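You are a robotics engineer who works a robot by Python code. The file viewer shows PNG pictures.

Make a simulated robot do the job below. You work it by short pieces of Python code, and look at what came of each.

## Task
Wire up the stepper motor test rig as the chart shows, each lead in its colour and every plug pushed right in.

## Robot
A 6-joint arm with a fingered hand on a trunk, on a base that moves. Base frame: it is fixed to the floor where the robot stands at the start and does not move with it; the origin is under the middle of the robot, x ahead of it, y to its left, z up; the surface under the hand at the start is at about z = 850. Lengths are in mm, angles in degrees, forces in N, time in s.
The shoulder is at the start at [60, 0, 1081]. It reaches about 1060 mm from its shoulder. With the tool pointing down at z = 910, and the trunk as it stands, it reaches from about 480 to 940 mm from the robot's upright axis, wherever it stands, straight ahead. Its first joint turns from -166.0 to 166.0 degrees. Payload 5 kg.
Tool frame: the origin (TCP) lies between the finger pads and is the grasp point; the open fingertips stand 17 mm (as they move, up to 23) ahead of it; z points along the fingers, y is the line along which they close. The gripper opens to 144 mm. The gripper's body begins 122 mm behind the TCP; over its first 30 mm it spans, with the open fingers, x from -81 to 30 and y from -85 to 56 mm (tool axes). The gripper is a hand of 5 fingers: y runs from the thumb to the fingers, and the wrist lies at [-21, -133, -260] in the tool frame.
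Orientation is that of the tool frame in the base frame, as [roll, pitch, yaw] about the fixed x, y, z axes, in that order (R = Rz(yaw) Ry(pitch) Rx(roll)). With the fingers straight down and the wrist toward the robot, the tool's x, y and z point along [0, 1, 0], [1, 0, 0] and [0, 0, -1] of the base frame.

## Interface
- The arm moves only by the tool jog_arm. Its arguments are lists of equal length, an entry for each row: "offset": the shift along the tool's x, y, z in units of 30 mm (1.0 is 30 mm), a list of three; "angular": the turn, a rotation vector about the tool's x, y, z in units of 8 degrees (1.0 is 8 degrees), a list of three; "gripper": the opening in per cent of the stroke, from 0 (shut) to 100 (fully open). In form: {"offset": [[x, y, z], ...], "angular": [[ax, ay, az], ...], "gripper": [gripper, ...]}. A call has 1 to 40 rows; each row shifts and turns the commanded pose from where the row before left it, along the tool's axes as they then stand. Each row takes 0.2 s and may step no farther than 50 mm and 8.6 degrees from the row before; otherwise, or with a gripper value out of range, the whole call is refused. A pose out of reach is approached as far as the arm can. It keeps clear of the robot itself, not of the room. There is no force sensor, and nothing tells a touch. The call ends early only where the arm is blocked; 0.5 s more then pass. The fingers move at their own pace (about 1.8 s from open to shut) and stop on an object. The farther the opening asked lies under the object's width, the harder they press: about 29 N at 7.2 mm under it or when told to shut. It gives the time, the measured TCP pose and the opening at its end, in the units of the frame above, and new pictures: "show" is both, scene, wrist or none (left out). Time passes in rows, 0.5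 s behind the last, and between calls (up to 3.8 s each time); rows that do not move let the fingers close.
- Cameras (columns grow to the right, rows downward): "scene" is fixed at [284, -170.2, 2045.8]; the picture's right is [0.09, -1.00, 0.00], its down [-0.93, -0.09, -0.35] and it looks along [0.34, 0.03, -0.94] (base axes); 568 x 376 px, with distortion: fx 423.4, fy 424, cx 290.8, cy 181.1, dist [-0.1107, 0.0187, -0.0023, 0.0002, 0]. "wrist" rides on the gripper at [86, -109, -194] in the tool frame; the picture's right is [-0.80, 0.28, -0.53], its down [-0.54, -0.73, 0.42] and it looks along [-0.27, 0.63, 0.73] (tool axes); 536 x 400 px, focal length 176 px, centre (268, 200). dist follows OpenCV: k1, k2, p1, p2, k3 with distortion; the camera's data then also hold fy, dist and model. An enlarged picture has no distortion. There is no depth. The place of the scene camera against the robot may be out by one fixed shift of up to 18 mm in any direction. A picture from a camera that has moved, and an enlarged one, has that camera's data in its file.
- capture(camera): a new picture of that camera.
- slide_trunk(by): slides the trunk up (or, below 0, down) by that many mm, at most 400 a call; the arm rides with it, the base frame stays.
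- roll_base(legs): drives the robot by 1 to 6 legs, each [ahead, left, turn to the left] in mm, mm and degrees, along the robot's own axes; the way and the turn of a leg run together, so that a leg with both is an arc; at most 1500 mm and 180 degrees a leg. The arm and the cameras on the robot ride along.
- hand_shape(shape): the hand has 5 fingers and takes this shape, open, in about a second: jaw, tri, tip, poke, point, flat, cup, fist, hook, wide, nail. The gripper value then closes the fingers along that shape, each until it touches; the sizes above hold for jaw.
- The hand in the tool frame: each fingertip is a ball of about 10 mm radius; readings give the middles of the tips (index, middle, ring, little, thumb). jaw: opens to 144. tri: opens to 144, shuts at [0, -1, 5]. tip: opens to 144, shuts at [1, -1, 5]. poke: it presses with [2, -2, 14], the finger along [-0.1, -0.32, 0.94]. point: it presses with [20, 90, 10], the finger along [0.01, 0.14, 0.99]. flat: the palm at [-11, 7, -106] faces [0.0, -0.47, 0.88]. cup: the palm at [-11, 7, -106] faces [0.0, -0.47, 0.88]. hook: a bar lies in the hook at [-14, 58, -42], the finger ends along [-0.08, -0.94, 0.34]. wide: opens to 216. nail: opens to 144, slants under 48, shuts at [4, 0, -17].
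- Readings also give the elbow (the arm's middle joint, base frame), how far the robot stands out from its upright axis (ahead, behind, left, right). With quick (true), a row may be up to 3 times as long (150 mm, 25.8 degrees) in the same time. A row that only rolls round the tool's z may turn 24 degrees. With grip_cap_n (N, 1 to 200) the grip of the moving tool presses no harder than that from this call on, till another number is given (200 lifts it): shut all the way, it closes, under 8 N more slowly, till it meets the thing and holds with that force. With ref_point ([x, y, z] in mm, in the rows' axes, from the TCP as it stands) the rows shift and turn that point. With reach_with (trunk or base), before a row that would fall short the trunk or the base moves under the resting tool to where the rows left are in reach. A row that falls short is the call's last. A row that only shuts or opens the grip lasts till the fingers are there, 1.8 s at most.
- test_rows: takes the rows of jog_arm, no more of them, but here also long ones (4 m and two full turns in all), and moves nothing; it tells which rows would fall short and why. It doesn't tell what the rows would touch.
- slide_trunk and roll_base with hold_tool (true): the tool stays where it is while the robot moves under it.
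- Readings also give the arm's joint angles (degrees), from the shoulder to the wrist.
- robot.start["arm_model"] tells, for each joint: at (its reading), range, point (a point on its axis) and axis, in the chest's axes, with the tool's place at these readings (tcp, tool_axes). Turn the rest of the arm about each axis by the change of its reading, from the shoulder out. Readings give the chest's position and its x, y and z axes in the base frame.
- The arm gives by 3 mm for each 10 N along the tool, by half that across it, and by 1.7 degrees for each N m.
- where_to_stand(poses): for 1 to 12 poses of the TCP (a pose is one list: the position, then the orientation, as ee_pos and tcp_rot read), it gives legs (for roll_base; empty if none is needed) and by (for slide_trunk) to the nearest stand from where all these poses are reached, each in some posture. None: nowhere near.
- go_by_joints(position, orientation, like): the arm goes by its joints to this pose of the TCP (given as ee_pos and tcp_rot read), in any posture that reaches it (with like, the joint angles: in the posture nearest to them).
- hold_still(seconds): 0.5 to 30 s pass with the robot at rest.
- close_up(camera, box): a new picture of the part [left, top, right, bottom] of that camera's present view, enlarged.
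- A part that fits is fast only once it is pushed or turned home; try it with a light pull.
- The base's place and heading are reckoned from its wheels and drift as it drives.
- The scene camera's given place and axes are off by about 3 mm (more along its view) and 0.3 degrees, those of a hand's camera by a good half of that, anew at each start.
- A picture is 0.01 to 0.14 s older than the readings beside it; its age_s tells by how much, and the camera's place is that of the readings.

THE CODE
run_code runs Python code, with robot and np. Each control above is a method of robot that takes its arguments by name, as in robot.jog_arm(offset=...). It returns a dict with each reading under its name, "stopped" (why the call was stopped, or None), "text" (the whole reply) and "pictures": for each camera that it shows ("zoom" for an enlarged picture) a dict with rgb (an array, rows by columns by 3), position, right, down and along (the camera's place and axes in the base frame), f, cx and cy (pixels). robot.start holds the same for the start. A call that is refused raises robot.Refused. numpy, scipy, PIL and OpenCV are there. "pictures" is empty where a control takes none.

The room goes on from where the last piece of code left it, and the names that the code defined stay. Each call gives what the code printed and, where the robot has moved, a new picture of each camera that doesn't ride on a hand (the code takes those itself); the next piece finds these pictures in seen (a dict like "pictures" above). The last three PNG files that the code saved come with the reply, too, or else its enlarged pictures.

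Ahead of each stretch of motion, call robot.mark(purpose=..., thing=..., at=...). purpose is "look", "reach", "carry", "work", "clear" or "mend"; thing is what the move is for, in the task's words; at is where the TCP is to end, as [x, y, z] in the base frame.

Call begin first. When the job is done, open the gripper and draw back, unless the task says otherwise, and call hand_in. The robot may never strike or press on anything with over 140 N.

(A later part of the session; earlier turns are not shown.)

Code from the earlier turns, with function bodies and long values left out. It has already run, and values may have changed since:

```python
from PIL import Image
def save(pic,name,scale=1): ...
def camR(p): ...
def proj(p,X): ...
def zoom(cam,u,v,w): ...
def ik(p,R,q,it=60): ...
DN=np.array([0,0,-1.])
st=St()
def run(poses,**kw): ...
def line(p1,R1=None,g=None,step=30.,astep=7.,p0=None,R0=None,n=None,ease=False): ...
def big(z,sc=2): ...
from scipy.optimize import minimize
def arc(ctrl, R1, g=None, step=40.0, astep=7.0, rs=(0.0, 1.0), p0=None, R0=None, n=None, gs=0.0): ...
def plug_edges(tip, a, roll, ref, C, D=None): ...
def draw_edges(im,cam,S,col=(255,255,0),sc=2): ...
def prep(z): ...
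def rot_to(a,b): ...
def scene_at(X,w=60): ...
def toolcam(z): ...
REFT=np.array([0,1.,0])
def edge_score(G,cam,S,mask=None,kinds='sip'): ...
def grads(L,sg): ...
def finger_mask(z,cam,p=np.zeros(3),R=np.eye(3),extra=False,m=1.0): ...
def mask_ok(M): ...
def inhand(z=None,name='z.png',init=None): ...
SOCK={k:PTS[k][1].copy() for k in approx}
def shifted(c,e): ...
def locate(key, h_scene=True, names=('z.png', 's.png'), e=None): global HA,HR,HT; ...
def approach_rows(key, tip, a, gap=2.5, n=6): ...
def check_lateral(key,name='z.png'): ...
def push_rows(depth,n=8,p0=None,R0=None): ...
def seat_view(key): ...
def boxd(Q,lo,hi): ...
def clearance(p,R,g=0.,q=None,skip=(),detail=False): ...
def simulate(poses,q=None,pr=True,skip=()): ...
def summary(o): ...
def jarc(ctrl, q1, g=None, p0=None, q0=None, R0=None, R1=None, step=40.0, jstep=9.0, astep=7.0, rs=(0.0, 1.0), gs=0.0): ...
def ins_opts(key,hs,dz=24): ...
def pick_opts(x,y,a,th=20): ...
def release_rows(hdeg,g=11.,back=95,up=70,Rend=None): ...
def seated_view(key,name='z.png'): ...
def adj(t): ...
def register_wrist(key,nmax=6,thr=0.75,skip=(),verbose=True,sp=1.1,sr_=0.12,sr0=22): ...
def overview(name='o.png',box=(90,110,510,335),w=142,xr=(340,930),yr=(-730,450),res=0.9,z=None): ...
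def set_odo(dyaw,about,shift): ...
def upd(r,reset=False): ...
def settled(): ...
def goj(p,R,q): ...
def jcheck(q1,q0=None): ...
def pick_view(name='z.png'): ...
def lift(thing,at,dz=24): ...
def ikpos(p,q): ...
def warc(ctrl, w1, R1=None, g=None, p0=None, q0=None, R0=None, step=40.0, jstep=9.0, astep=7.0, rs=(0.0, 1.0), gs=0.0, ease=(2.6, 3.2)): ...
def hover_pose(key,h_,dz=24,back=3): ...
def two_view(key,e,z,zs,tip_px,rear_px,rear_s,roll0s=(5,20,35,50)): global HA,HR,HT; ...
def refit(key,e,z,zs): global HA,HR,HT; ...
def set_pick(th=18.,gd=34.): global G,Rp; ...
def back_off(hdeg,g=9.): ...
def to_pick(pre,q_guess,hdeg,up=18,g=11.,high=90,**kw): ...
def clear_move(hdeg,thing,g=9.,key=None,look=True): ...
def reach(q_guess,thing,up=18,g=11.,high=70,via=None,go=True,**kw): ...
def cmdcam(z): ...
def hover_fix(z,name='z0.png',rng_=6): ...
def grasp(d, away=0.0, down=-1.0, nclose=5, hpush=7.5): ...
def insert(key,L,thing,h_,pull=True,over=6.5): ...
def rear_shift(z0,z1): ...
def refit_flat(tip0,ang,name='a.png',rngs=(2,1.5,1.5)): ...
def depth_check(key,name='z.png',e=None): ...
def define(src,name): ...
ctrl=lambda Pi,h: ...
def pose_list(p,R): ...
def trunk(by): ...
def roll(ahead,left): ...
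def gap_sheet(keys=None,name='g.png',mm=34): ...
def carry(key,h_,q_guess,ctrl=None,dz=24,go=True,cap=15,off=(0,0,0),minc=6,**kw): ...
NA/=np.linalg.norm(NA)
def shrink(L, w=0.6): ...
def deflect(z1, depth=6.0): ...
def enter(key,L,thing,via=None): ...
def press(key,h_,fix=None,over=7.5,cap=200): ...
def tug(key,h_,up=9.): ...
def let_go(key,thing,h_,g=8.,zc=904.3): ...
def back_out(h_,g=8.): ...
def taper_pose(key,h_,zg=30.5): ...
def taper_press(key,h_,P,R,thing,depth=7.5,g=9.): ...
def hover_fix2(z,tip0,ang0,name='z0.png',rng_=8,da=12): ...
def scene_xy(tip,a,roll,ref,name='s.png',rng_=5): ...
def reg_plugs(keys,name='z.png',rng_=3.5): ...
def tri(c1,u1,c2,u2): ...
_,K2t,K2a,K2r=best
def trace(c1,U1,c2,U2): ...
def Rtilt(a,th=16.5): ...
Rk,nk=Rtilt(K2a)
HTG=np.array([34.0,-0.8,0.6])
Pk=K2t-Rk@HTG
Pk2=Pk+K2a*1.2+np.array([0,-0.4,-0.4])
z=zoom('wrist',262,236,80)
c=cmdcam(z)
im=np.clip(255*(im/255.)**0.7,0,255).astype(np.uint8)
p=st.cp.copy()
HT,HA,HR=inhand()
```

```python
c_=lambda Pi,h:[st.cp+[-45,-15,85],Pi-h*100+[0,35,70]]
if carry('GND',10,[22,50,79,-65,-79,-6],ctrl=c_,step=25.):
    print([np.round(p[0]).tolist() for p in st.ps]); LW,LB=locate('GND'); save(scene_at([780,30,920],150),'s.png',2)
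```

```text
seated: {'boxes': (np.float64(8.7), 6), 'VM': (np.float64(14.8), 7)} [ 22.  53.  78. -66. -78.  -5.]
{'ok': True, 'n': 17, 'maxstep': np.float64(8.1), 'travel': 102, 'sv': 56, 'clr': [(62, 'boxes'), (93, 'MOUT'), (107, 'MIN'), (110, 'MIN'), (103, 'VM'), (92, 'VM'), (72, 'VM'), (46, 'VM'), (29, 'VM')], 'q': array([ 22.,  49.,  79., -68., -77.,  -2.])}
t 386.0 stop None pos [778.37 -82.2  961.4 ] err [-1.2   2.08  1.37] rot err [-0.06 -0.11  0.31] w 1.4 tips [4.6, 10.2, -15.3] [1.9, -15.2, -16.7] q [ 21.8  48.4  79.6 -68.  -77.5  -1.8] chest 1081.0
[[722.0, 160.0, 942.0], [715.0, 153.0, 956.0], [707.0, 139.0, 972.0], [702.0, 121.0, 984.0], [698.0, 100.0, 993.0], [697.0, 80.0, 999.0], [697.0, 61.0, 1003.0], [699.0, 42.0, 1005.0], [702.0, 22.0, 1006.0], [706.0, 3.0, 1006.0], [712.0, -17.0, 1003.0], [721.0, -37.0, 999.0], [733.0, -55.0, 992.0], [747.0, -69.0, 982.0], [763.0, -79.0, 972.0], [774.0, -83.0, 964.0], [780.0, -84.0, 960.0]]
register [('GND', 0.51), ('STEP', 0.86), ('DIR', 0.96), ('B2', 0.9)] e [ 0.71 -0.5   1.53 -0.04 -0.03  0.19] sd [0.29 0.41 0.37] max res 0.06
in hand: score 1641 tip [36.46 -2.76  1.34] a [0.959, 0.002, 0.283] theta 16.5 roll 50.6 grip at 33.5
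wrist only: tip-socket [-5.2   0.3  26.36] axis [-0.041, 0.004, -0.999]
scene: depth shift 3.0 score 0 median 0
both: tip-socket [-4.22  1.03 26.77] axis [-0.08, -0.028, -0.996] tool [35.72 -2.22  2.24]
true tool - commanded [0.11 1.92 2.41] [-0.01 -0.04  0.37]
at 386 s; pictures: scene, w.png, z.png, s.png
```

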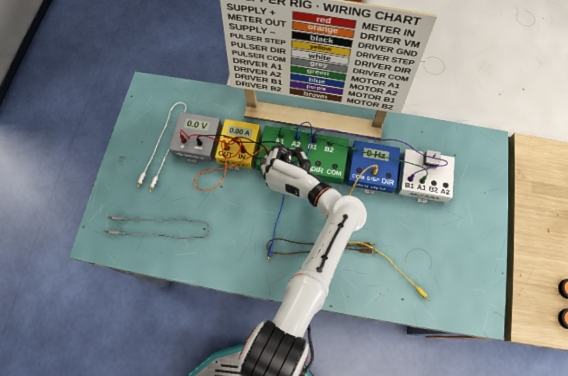

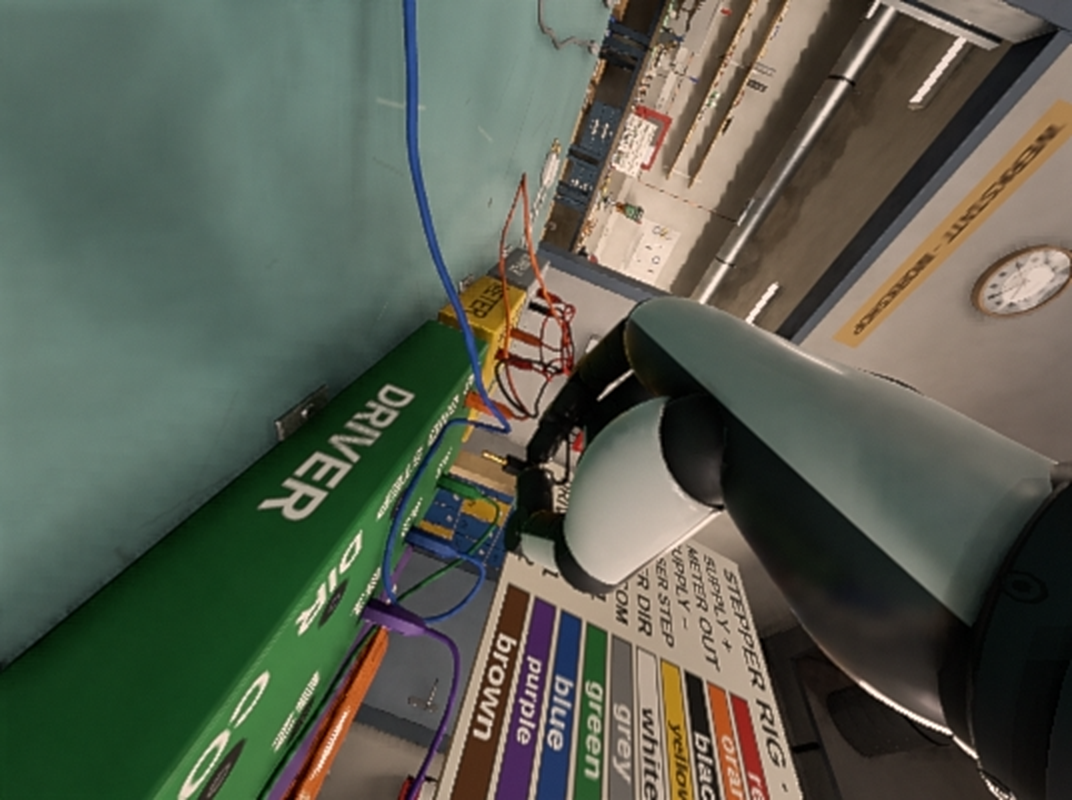

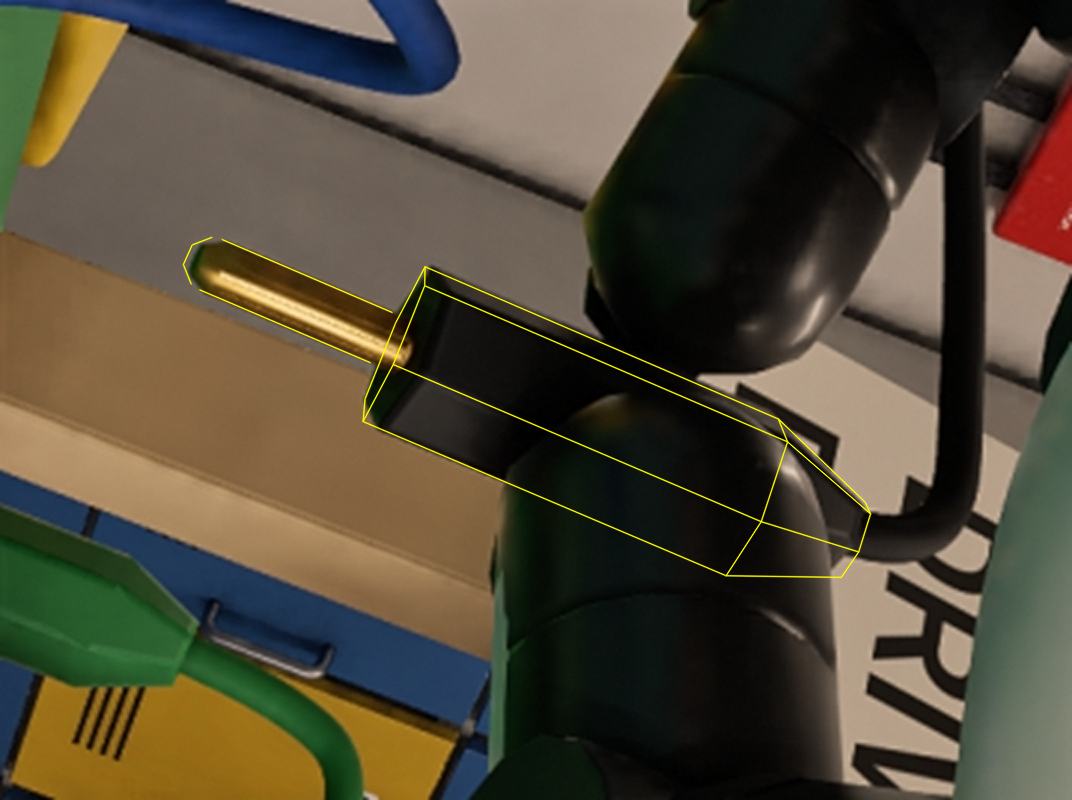

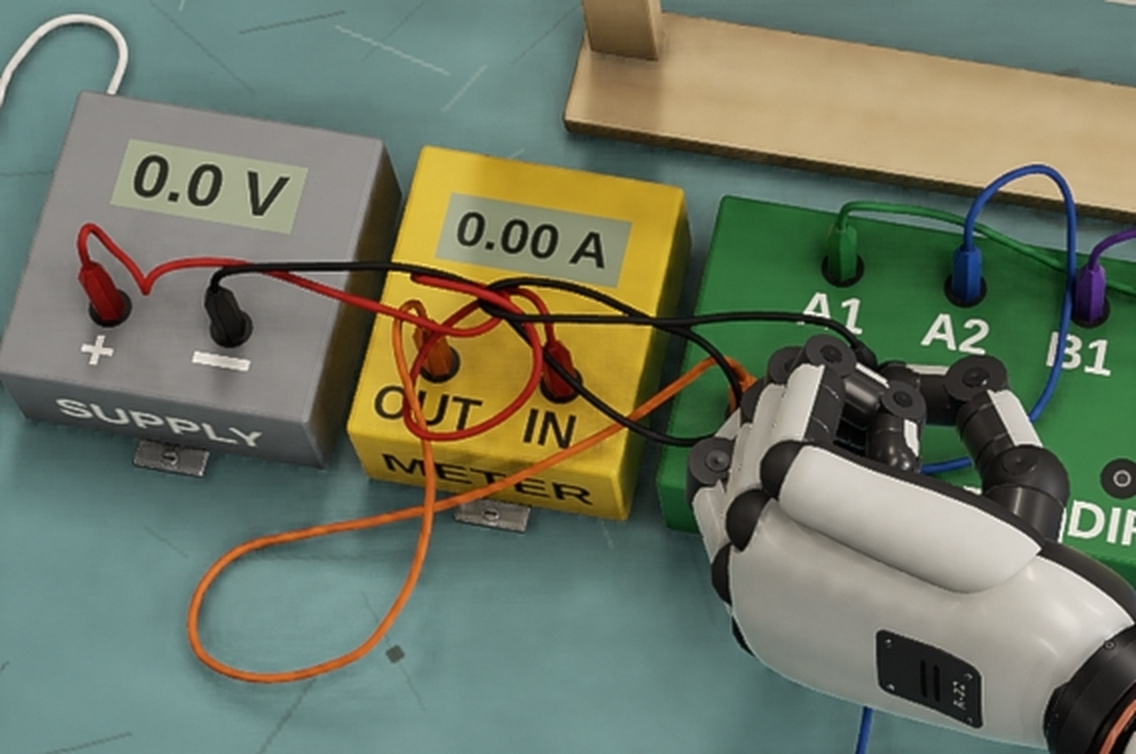

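```python
z=zoom('wrist',260,234,50); t_,a_,r_=inhand(z,'z.png')
LS=shrink(LW); print(LS[0]-SOCK['GND'],LS[1], LW[0]-LW[1]*53-SOCK['GND'], LS[0]-LS[1]*53-SOCK['GND'])
zs=scene_at(LS[0]-LS[1]*53,24); cs=adj(zs); im=big(zs,2); im=np.clip(255*(im/255.)**0.5,0,255).astype(np.uint8)
draw_edges(im,cs,[s for s in plug_edges(LS[0],LS[1],HR,st.Rw@REFT,cs['position']) if (LS[0]-s[0])@LS[1]>42 and (LS[0]-s[1])@LS[1]>42]); Image.fromarray(im).save('s.png')
save(zoom('wrist',240,225,110),'w.png',2)
```

```text
in hand: score 1778 tip [36.55 -3.02  1.03] a [0.958, 0.001, 0.287] theta 16.7 roll 47.0 grip at 33.6
depth off nominal 0.82; depth off nominal 0.22; 
[-5.58  0.   26.39] [-0.05 -0.   -1.  ] [-3.    0.1  79.31] [-2.96  0.13 79.32]
at 386 s; pictures: z.png, s.png, w.png
```

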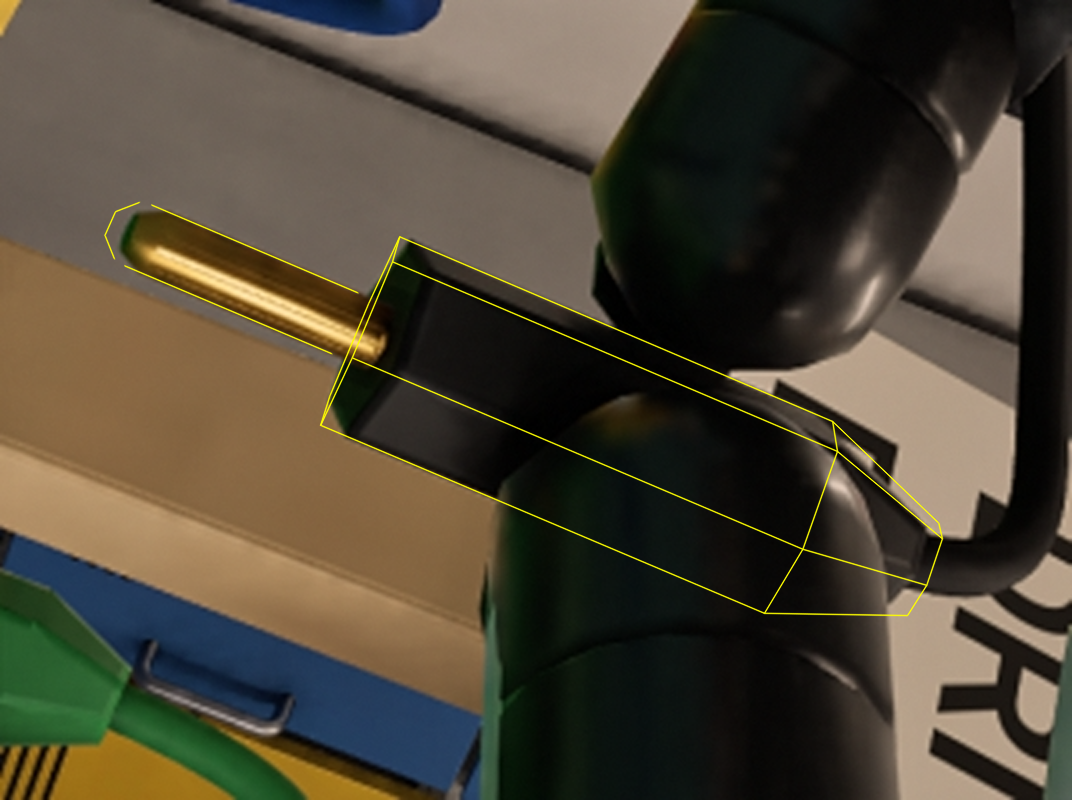

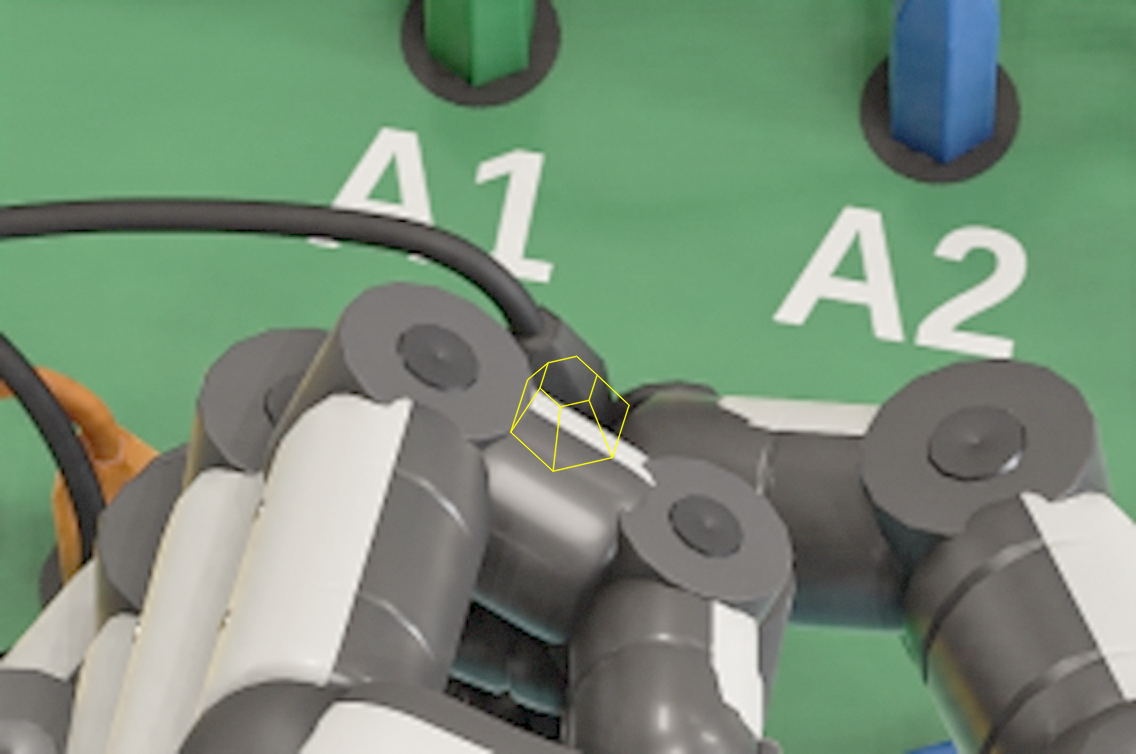

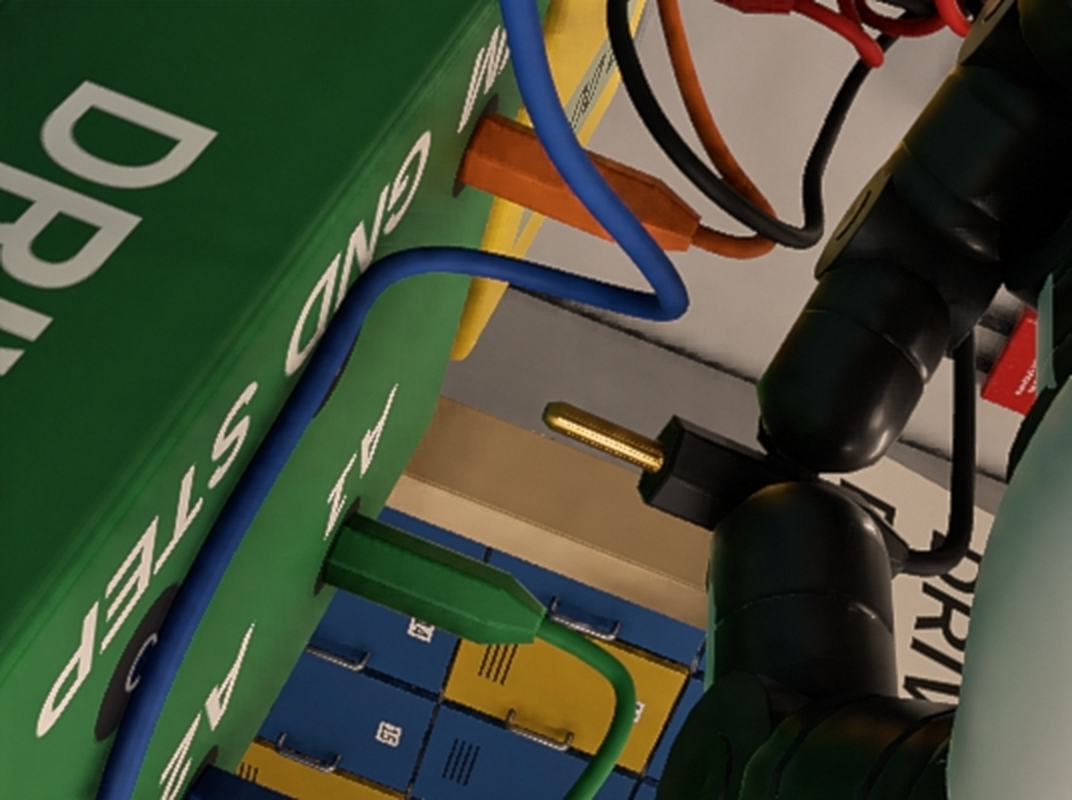

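```python
def free_fit(key,rear_uv=None,zs=None,names=('z.png','s.png')):
    z=zoom('wrist',260,234,50); cw=shifted(adj(z),st.e); ct=toolcam(z); Rw=camR(cw).T@camR(ct); pw=cw['position']-Rw@ct['position']
    Lw=prep(z); Mw=finger_mask(z,ct); G1=grads(Lw,1.0); G0=grads(Lw,0.3); tip,a=pw+Rw@HT,Rw@HA; ref=Rw@REFT
    g=tip-a*32; r=g-cw['position']; r/=np.linalg.norm(r); n=np.cross(a,r); n/=np.linalg.norm(n); m=np.cross(n,a); cs=adj(zs)
    def pose(x):
        a2=a+m*np.tan(np.radians(x[0]))+n*np.tan(np.radians(x[1])); a2/=np.linalg.norm(a2); return g+n*x[2]+r*x[3]+a2*(32+x[4]),a2,x[5]
    def fn(x,G):
        t,a2,ro=pose(x); e=proj(cs,t-a2*52.5)-np.array(rear_uv); return -edge_score(G,cw,plug_edges(t,a2,ro,ref,cw['position']),Mw,'sip')+(e@e)*3
    res=[]
    for x0 in (-20,-12,-5):
        for ro in (5,20,35,50):
            x=np.array([x0,0,0,0,0,ro],float)
            for G,stp in ((G1,1),(G0,.4)):
                s=minimize(fn,x,args=(G,),method='Nelder-Mead',options=dict(initial_simplex=x+np.vstack([np.zeros(6),np.diag([3,1,.4,1,.5,6])*stp]),xatol=.03,fatol=.2,maxfev=900)); x=s.x
            res.append((s.fun,x))
    res.sort(key=lambda r:r[0]); print([(round(f),np.round(x,1).tolist()) for f,x in res[:4]]); t,a2,ro=pose(res[0][1])
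    im=big(z); im=np.clip(255*(im/255.)**0.6,0,255).astype(np.uint8); draw_edges(im,cw,plug_edges(t,a2,ro,ref,cw['position'])); Image.fromarray(im).save(names[0])
    im=big(zs,2); im=np.clip(255*(im/255.)**0.5,0,255).astype(np.uint8); draw_edges(im,cs,[s for s in plug_edges(t,a2,ro,ref,cs['position']) if (t-s[0])@a2>42 and (t-s[1])@a2>42]); Image.fromarray(im).save(names[1])
    print('tip-socket',t-SOCK[key],'axis',a2,'tool tip',Rw.T@(t-pw),'tool axis',Rw.T@a2); st.pw,st.Rw=pw,Rw
    return t,a2,ro
tF,aF,rF=free_fit('GND',(529/2,327/2),zs)
```

```text
[(-2610, [-16.5, 0.3, -0.1, 0.2, -0.5, 52.4]), (-2610, [-16.6, 0.3, -0.1, 0.3, -0.5, 52.4]), (-2587, [-16.2, 0.4, -0.1, 0.8, -0.5, 52.7]), (-2569, [-13.4, 0.3, -0.1, 1.5, -0.3, 51.8])]
tip-socket [-11.94  -5.15  28.47] axis [-0.26 -0.18 -0.95] tool tip [36.87 -6.89 -6.56] tool axis [ 0.99 -0.13  0.03]
at 386 s; pictures: z.png, s.png
```

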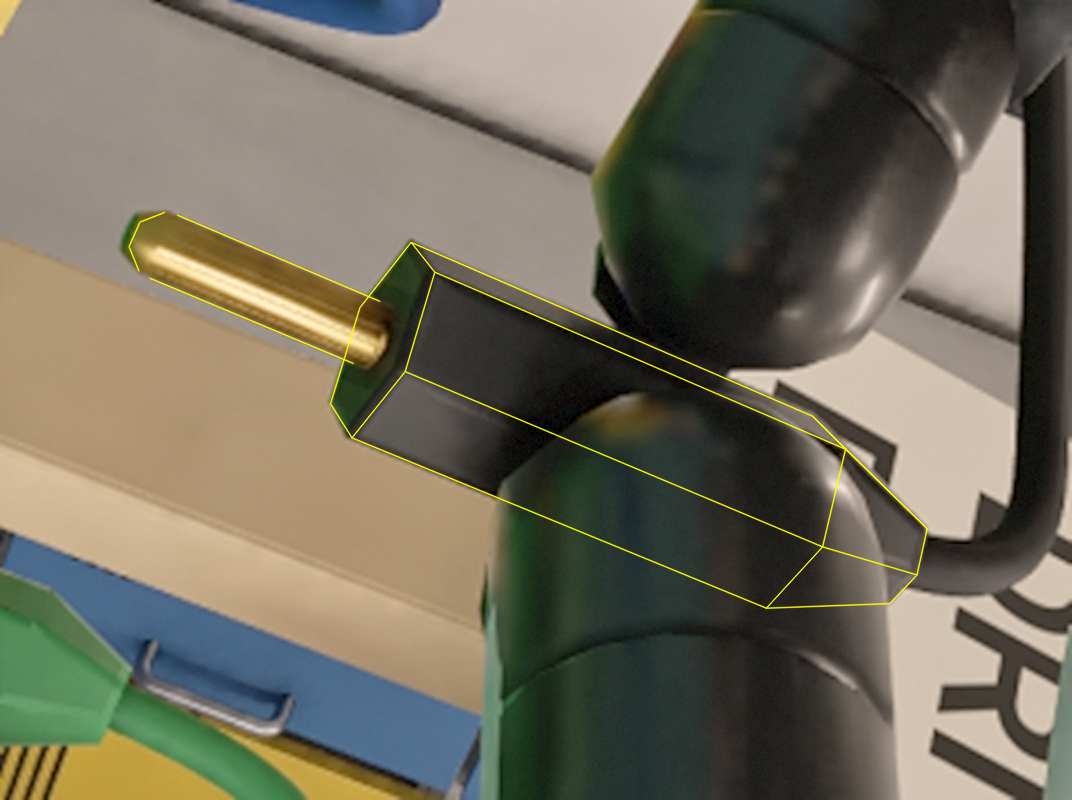

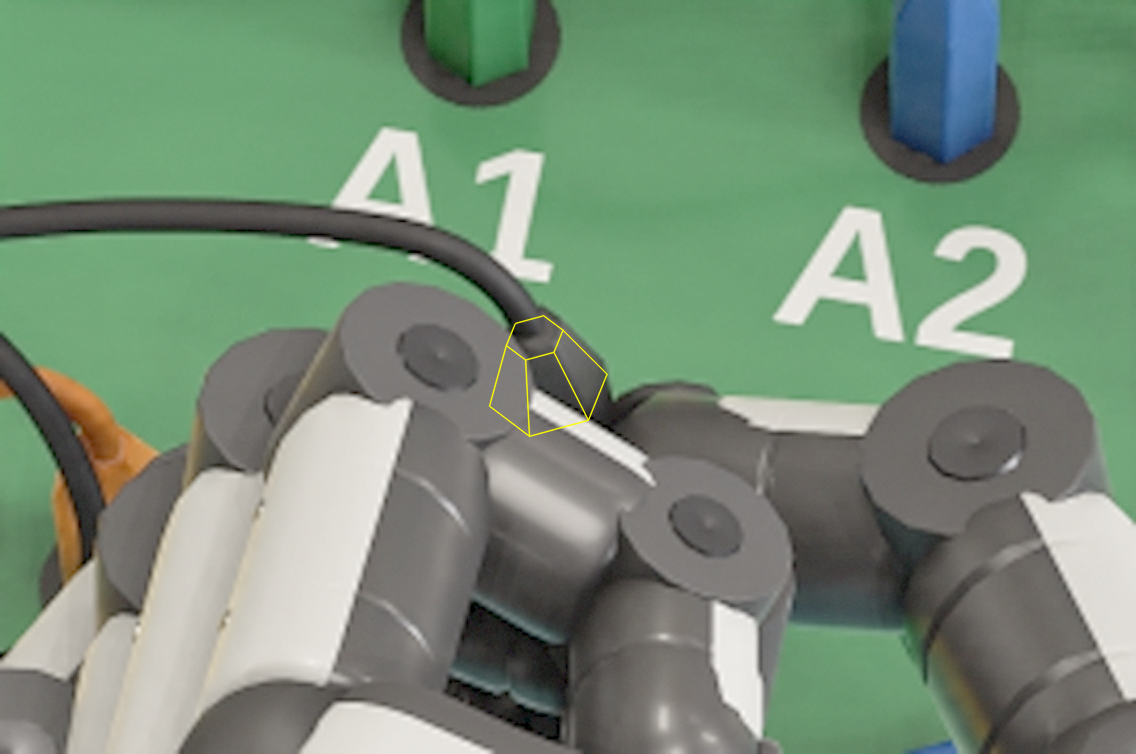

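```python
Rw,pw=st.Rw,st.pw; ht=Rw.T@(tF-pw); ha=Rw.T@aF; hg=ht-ha*32
am=0.5*(ha+NA); am/=np.linalg.norm(am)
D=rot_to(Rw@am,DN); RA=D@Rw; off=st.cp-pw
pA=SOCK['GND']-RA@ht+off; RAc=D@st.cR
D2=rot_to(Rw@NA,DN); RB=D2@Rw; pB=SOCK['GND']+[0,0,32]-RB@hg+off; RBc=D2@st.cR
print('A',pA,RA@ha,'B',pB,hg)
for p,R in ((pA+[0,0,-4],RAc),(pB+[0,0,-7],RBc),(pB+[0,0,-17],RBc)):
    q,ok=ik(p-st.ch,R,st.q); print(np.round(q),ok,clearance(p,R,0,q,detail=True))
p1=pA+[0,0,2.5]
ps=arc([p1+[0,0,0.8*(st.cp[2]-p1[2])],p1],RAc,n=7,rs=(0,0.7))+[(pA+[0,0,d_],RAc,0.) for d_ in (0.5,-1.5,-3.5)]
print(summary(simulate(ps,pr=False)))
```

```text
A [785.83 -82.1  934.54] [-0.1  -0.09 -0.99] B [783.   -84.73 933.68] [ 5.17 -2.6  -7.6 ]
[ 22.  56.  79. -54. -87. -12.] True {'bench': (np.float64(-3.6), 24), 'boxes': (np.float64(13.4), 3), 'VM': (np.float64(13.1), 7)}
[ 22.  53.  79. -63. -79. -10.] True {'boxes': (np.float64(15.1), 6), 'VM': (np.float64(16.8), 7)}
[ 22.  54.  79. -63. -79. -10.] True {'bench': (np.float64(15.5), 24), 'boxes': (np.float64(5.1), 6), 'VM': (np.float64(16.8), 7)}
{'ok': True, 'n': 10, 'maxstep': np.float64(3.1), 'travel': 15, 'sv': 75, 'clr': [(26, 'VM'), (20, 'VM'), (16, 'VM'), (3, 'bench'), (-1, 'bench')], 'q': array([ 22.,  56.,  79., -54., -87., -12.])}
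at 386 s; pictures: none, as the robot has not moved
```

```python
am=0.3*ha+0.7*NA; am/=np.linalg.norm(am)
D=rot_to(Rw@am,DN); RA=D@Rw; pA=SOCK['GND']-RA@(ht-ha*1.5)+[0,0,1.5]+off; RAc=D@st.cR
p1=pA+[0,0,2.5]
ps=arc([p1+[0,0,0.8*(st.cp[2]-p1[2])],p1],RAc,n=7,rs=(0,0.7))+[(pA+[0,0,d_],RAc,0.) for d_ in (0.5,-1.5,-3.5)]
o=simulate(ps,pr=False); print(summary(o),o[-1][4],RA@ha)
assert o[-1][4][0]>6
robot.mark(purpose='work',thing='second black plug',at=(pB+[0,0,-16]).tolist()); run(ps,grip_cap_n=10); settled()
z=zoom('wrist',258,232,60); c=shifted(adj(z),st.e); ct=toolcam(z); im=big(z); im=np.clip(255*(im/255.)**0.6,0,255).astype(np.uint8)
draw_edges(im,ct,plug_edges(ht,ha,rF,REFT,ct['position'])); Image.fromarray(im).save('z.png'); save(zoom('wrist',240,225,110),'w.png',2); save(scene_at(SOCK['GND']+[0,0,30],40),'s.png',2)
```

```text
{'ok': True, 'n': 10, 'maxstep': np.float64(2.3), 'travel': 11, 'sv': 74, 'clr': [(26, 'VM'), (19, 'VM'), (14, 'VM'), (11, 'VM'), (11, 'bench')], 'q': array([ 22.,  55.,  79., -58., -83., -11.])} (np.float64(9.336316336393566), 'bench', 24) [-0.14 -0.13 -0.98]
t 388.4 stop None pos [788.26 -79.67 934.1 ] err [1.19 1.33 3.77] rot err [-0.61  0.12  0.37] w 1.3 tips [4.6, 10.2, -15.3] [1.1, -13.8, -16.9] q [ 21.9  54.6  78.2 -58.4 -82.7 -10.9] chest 1081.1
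settled [788.   -79.83 934.09] err [0.94 1.17 3.77] rot err [-0.47  0.03  0.39]
at 389 s; pictures: scene, z.png, w.png, s.png
```

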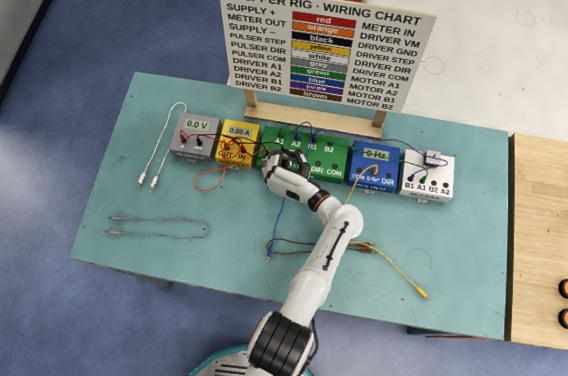

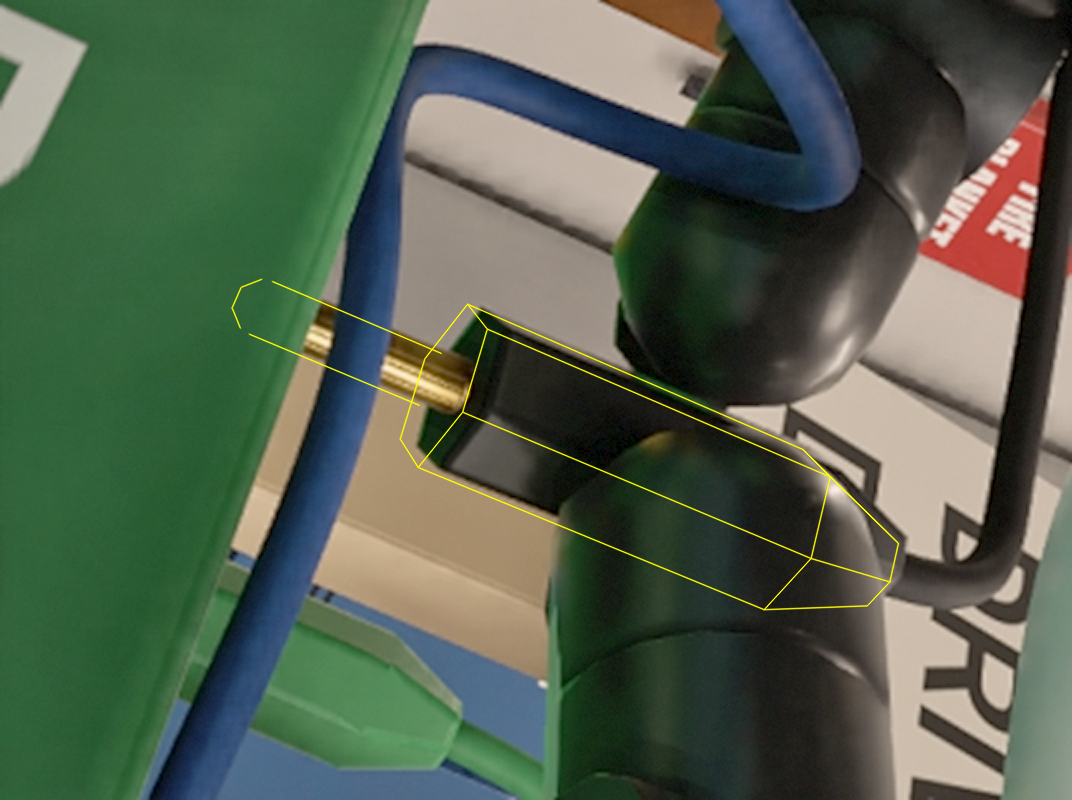

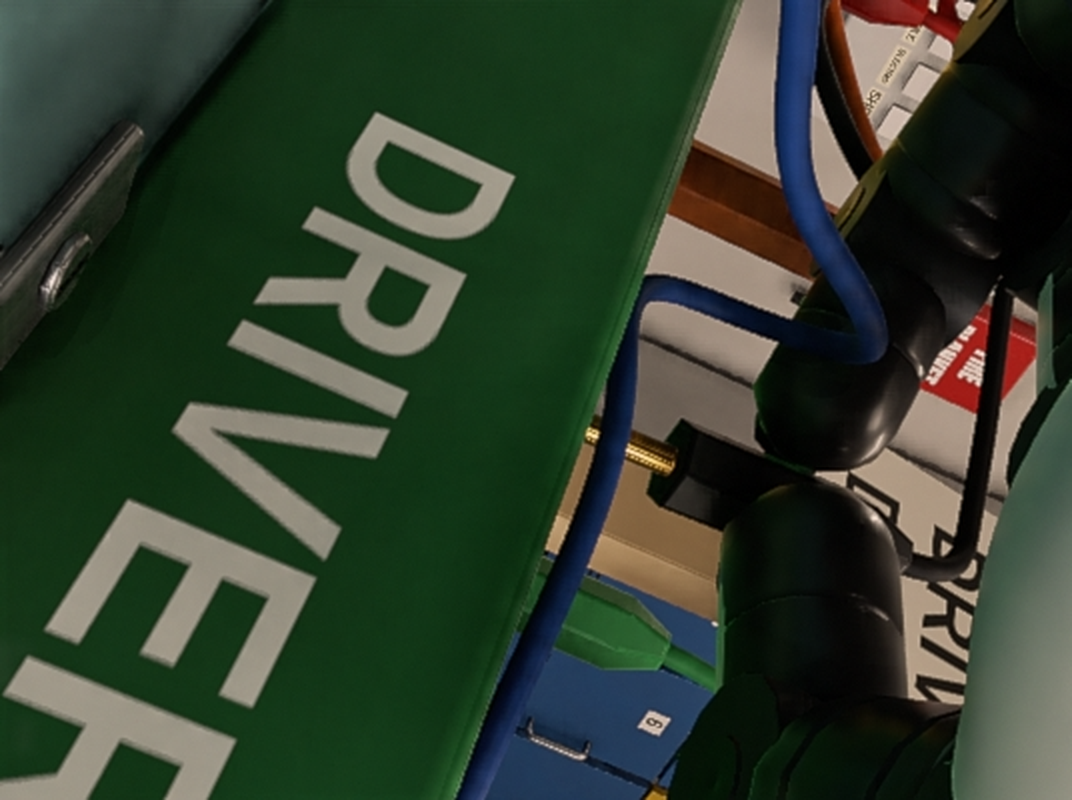

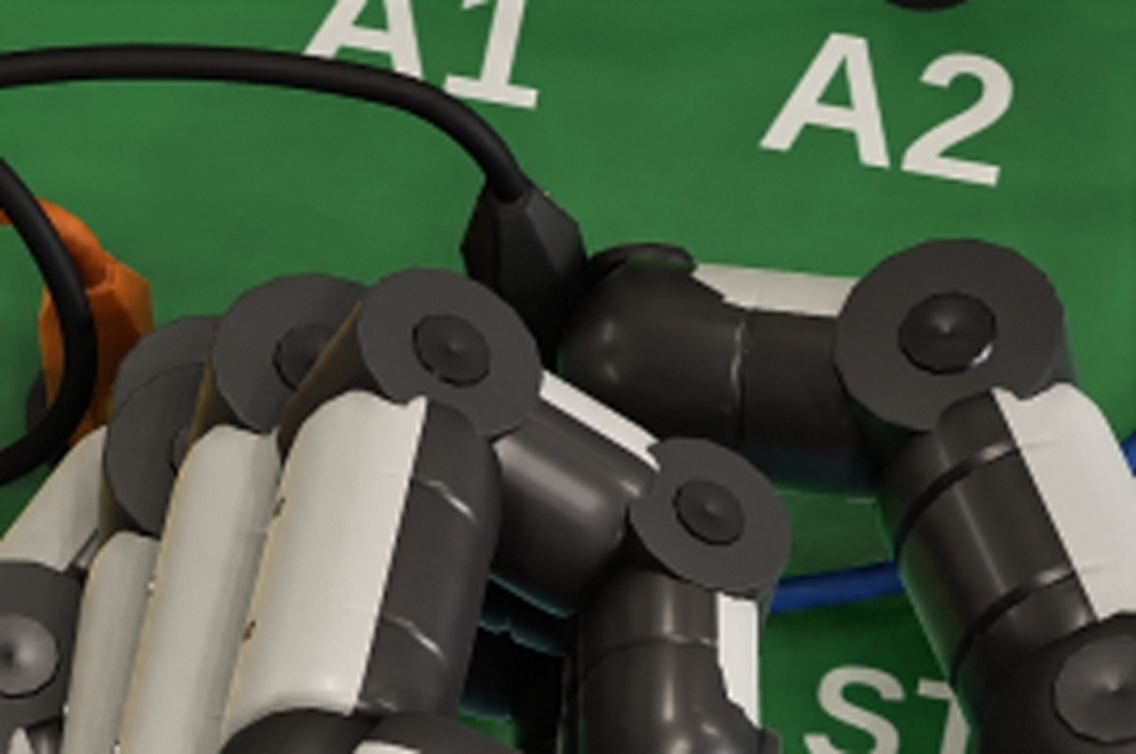

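```python
o_=reg_plugs(['VM','A1','A2','B1'],'w.png')
zs=scene_at(SOCK['GND']+[0,0,30],40)
HT,HA=ht.copy(),ha.copy()
tF2,aF2,rF2=free_fit('GND',(511/2,191/2),zs)
```

```text
VM n [-0.73  0.69  0.  ] seen off: side 1.24 up 2.92 score 2612
A1 n [-0.54  0.84  0.  ] seen off: side 0.94 up -0.19 score 1659
A2 n [-0.4   0.92  0.  ] seen off: side 0.61 up 0.94 score 1316
B1 n [-0.22  0.97  0.  ] seen off: side 0.82 up -0.01 score 2285
[(-2011, [-3.8, 0.5, -0.3, -0.2, -1.1, 56.0]), (-2008, [-3.6, 0.4, -0.3, -0.0, -1.1, 56.2]), (-1931, [-3.3, 0.7, -0.4, 0.3, -1.2, 51.7]), (-1666, [-3.3, -0.6, -0.9, 0.3, -1.2, 47.9])]
tip-socket [ 0.09 -3.48  0.99] axis [-0.19 -0.18 -0.97] tool tip [35.73 -7.65 -8.63] tool axis [ 0.99 -0.17 -0.02]
at 389 s; pictures: z.png, s.png
```

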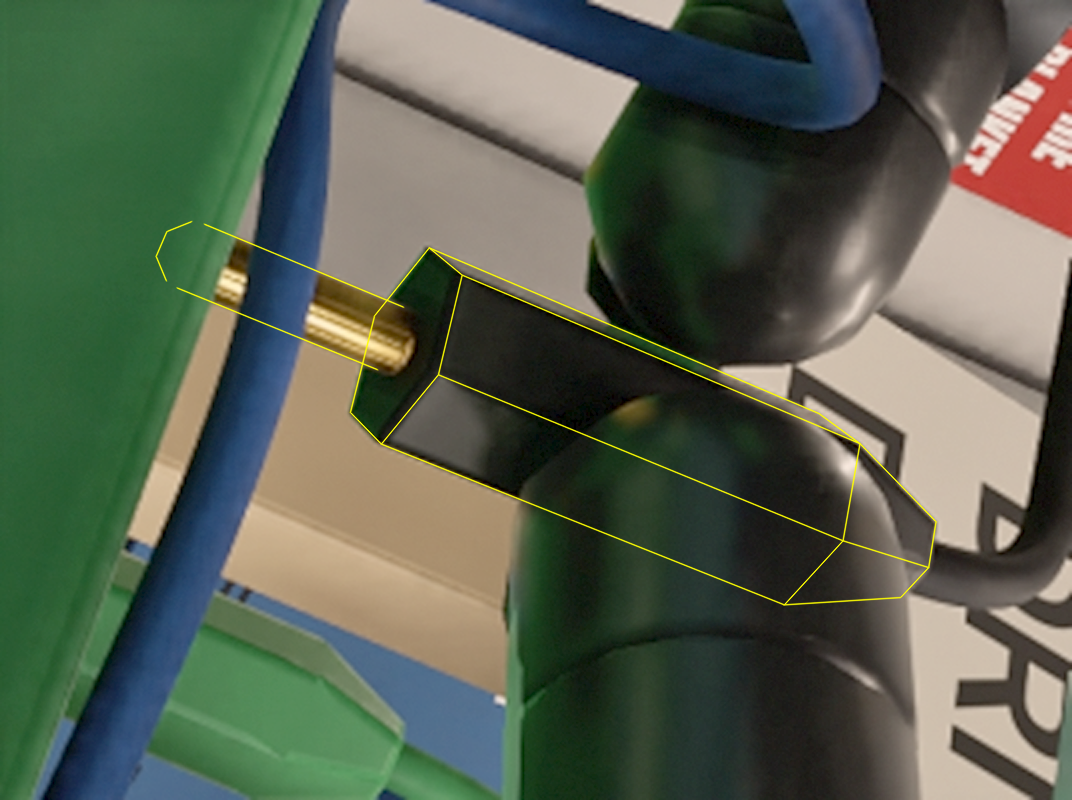

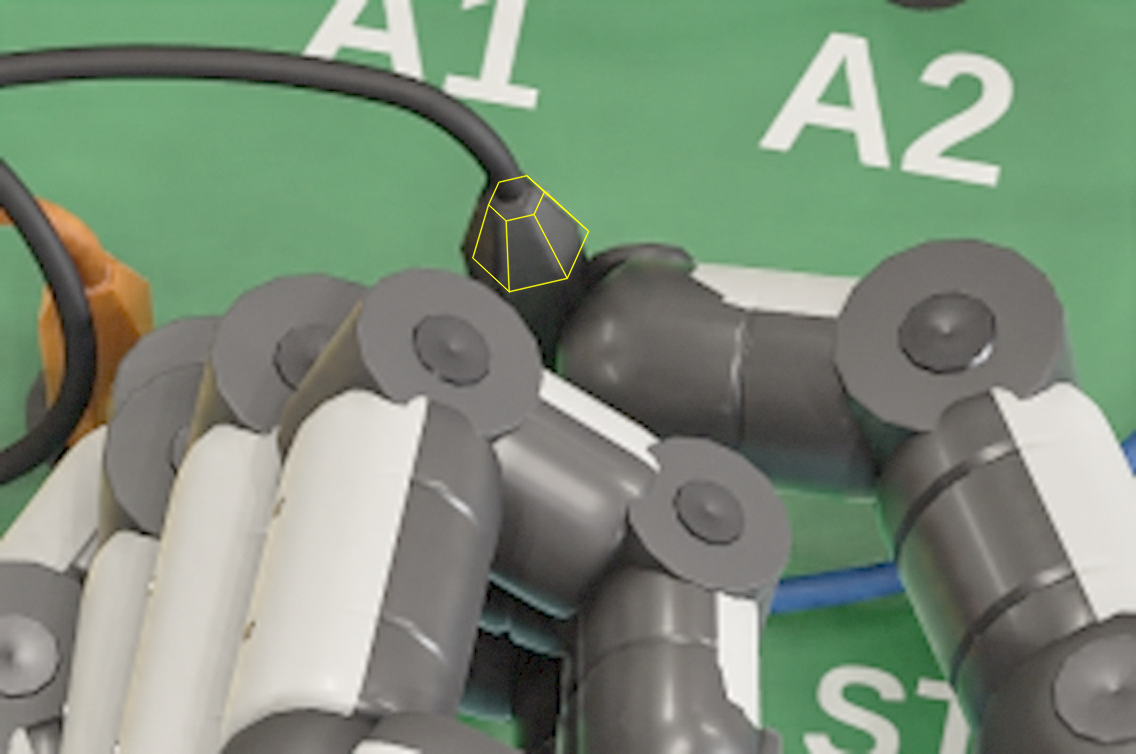

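```python
Rw,pw=st.Rw,st.pw; ht=Rw.T@(tF2-pw); ha=Rw.T@aF2; hg=ht-ha*31; off=st.cp-pw
D2=rot_to(Rw@NA,DN); RB=D2@Rw; lean=aF2*[1,1,0]; lean/=np.linalg.norm(lean)
pB=tF2+[0,0,31+0.8]+lean*0.8-RB@hg+off; RBc=D2@st.cR; print(pB-st.cp)
robot.mark(purpose='mend',thing='second black plug',at=pB.tolist())
run(line(pB,RBc,n=6,ease=True),grip_cap_n=8); settled()
HT,HA,HR=inhand(zoom('wrist',260,234,60)); save(scene_at(SOCK['GND']+[0,0,30],40),'s.png',2)
```

```text
[-6.24 -5.95  1.2 ]
t 390.1 stop None pos [780.98 -86.69 934.1 ] err [0.16 0.26 2.58] rot err [-0.32 -0.1   0.03] w 0.5 tips [4.8, 11.1, -13.7] [1.1, -13.8, -16.9] q [ 22.3  52.   79.8 -63.4 -79.3  -9.1] chest 1081.0
settled [780.87 -86.85 934.74] err [0.05 0.1  3.22] rot err [-0.2   0.01  0.2 ]
in hand: score 1734 tip [36.05 -5.82 -1.97] a [0.962, -0.059, 0.265] theta 15.4 roll 54.7 grip at 32.5
at 391 s; pictures: scene, z.png, s.png
```

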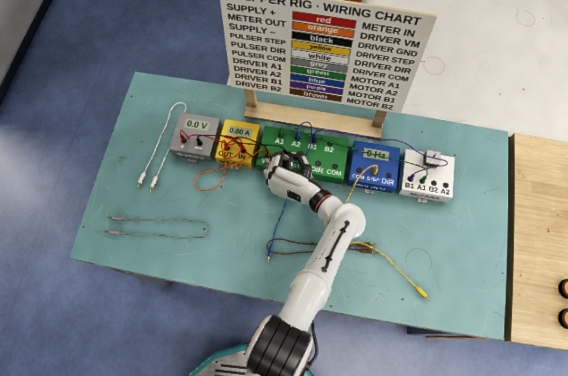

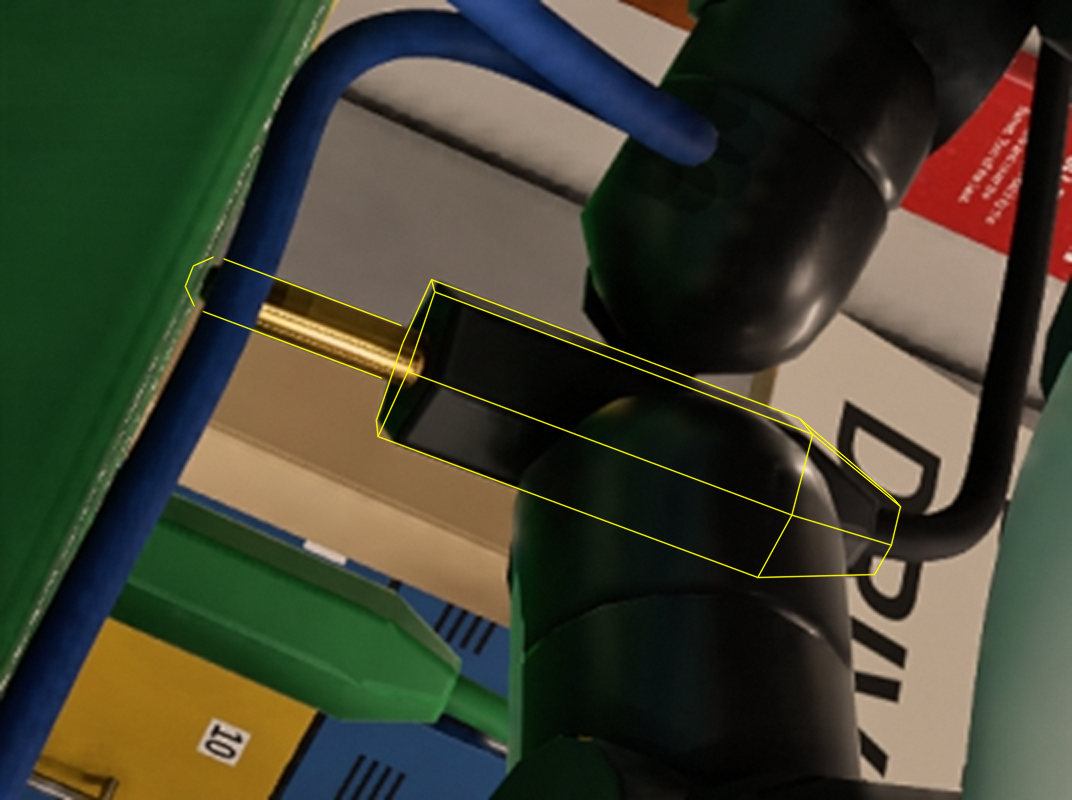

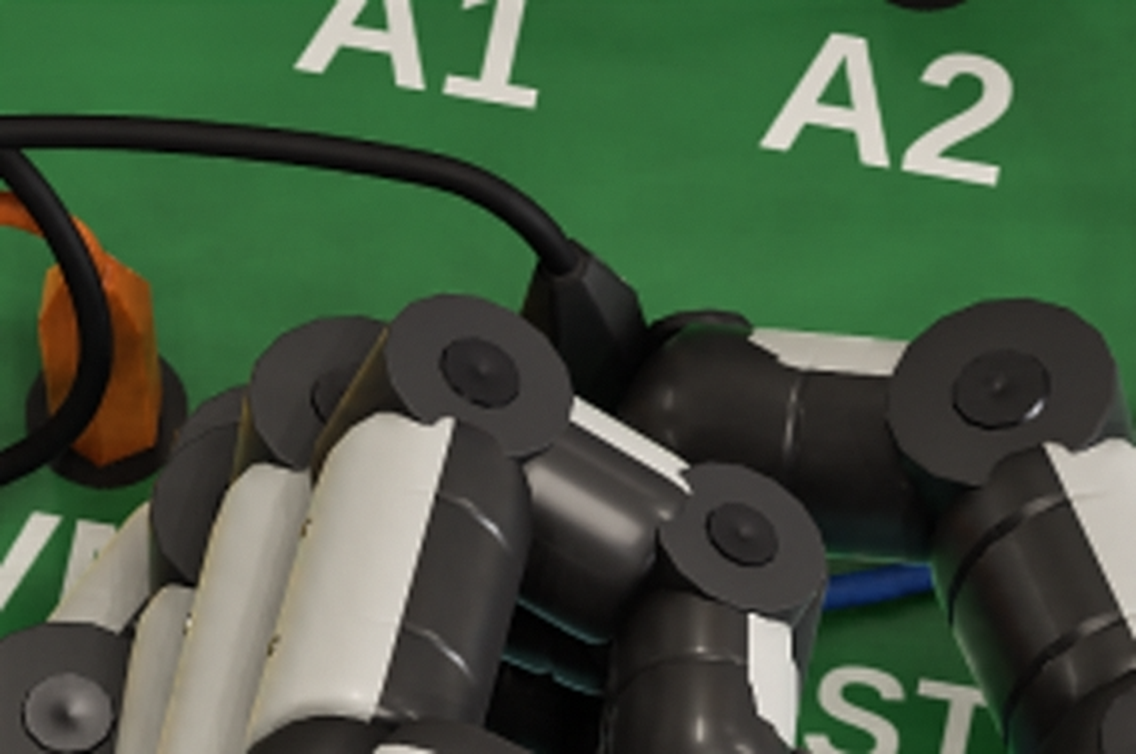

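```python
o_=reg_plugs(['VM','A1','A2','B1'],'w.png')
def e_from(o_,w={}):
    A=[];b=[]
    for k,(n,s,u) in o_.items(): A.append(n[:2]);b.append(s)
    A=np.vstack([A,np.eye(2)*0.15]); b=np.r_[b,0,0]; x=np.linalg.lstsq(A,b,rcond=None)[0]
    return np.array([-x[0],-x[1],-np.median([v[2] for v in o_.values()]),0,0,0])
st.e=e_from(o_); print(st.e)
zs=scene_at(SOCK['GND']+[0,0,30],40)
HT,HA=ht.copy(),ha.copy()
tF3,aF3,rF3=free_fit('GND',(562/2,257/2),zs)
```

```text
VM n [-0.72  0.69  0.  ] seen off: side 0.81 up 0.17 score 2669
A1 n [-0.54  0.84  0.  ] seen off: side 0.72 up 0.16 score 3170
A2 n [-0.41  0.91  0.  ] seen off: side 0.6 up 0.19 score 2393
B1 n [-0.25  0.97  0.  ] seen off: side 0.8 up 0.29 score 3650
[ 0.45 -0.6  -0.18  0.    0.    0.  ]
[(-2323, [3.7, 1.5, 0.4, 1.0, -0.1, -4.3]), (-2310, [2.1, 1.6, 0.3, 1.2, 0.2, -3.4]), (-2309, [2.0, 1.6, 0.4, 1.1, 0.1, 56.5]), (-2030, [-2.9, 1.9, 0.3, -0.3, 0.2, -1.8])]
tip-socket [ -6.45 -10.47   1.07] axis [-0.18 -0.2  -0.96] tool tip [35.22 -7.34 -5.44] tool axis [ 0.99 -0.16  0.05]
at 391 s; pictures: z.png, s.png
```

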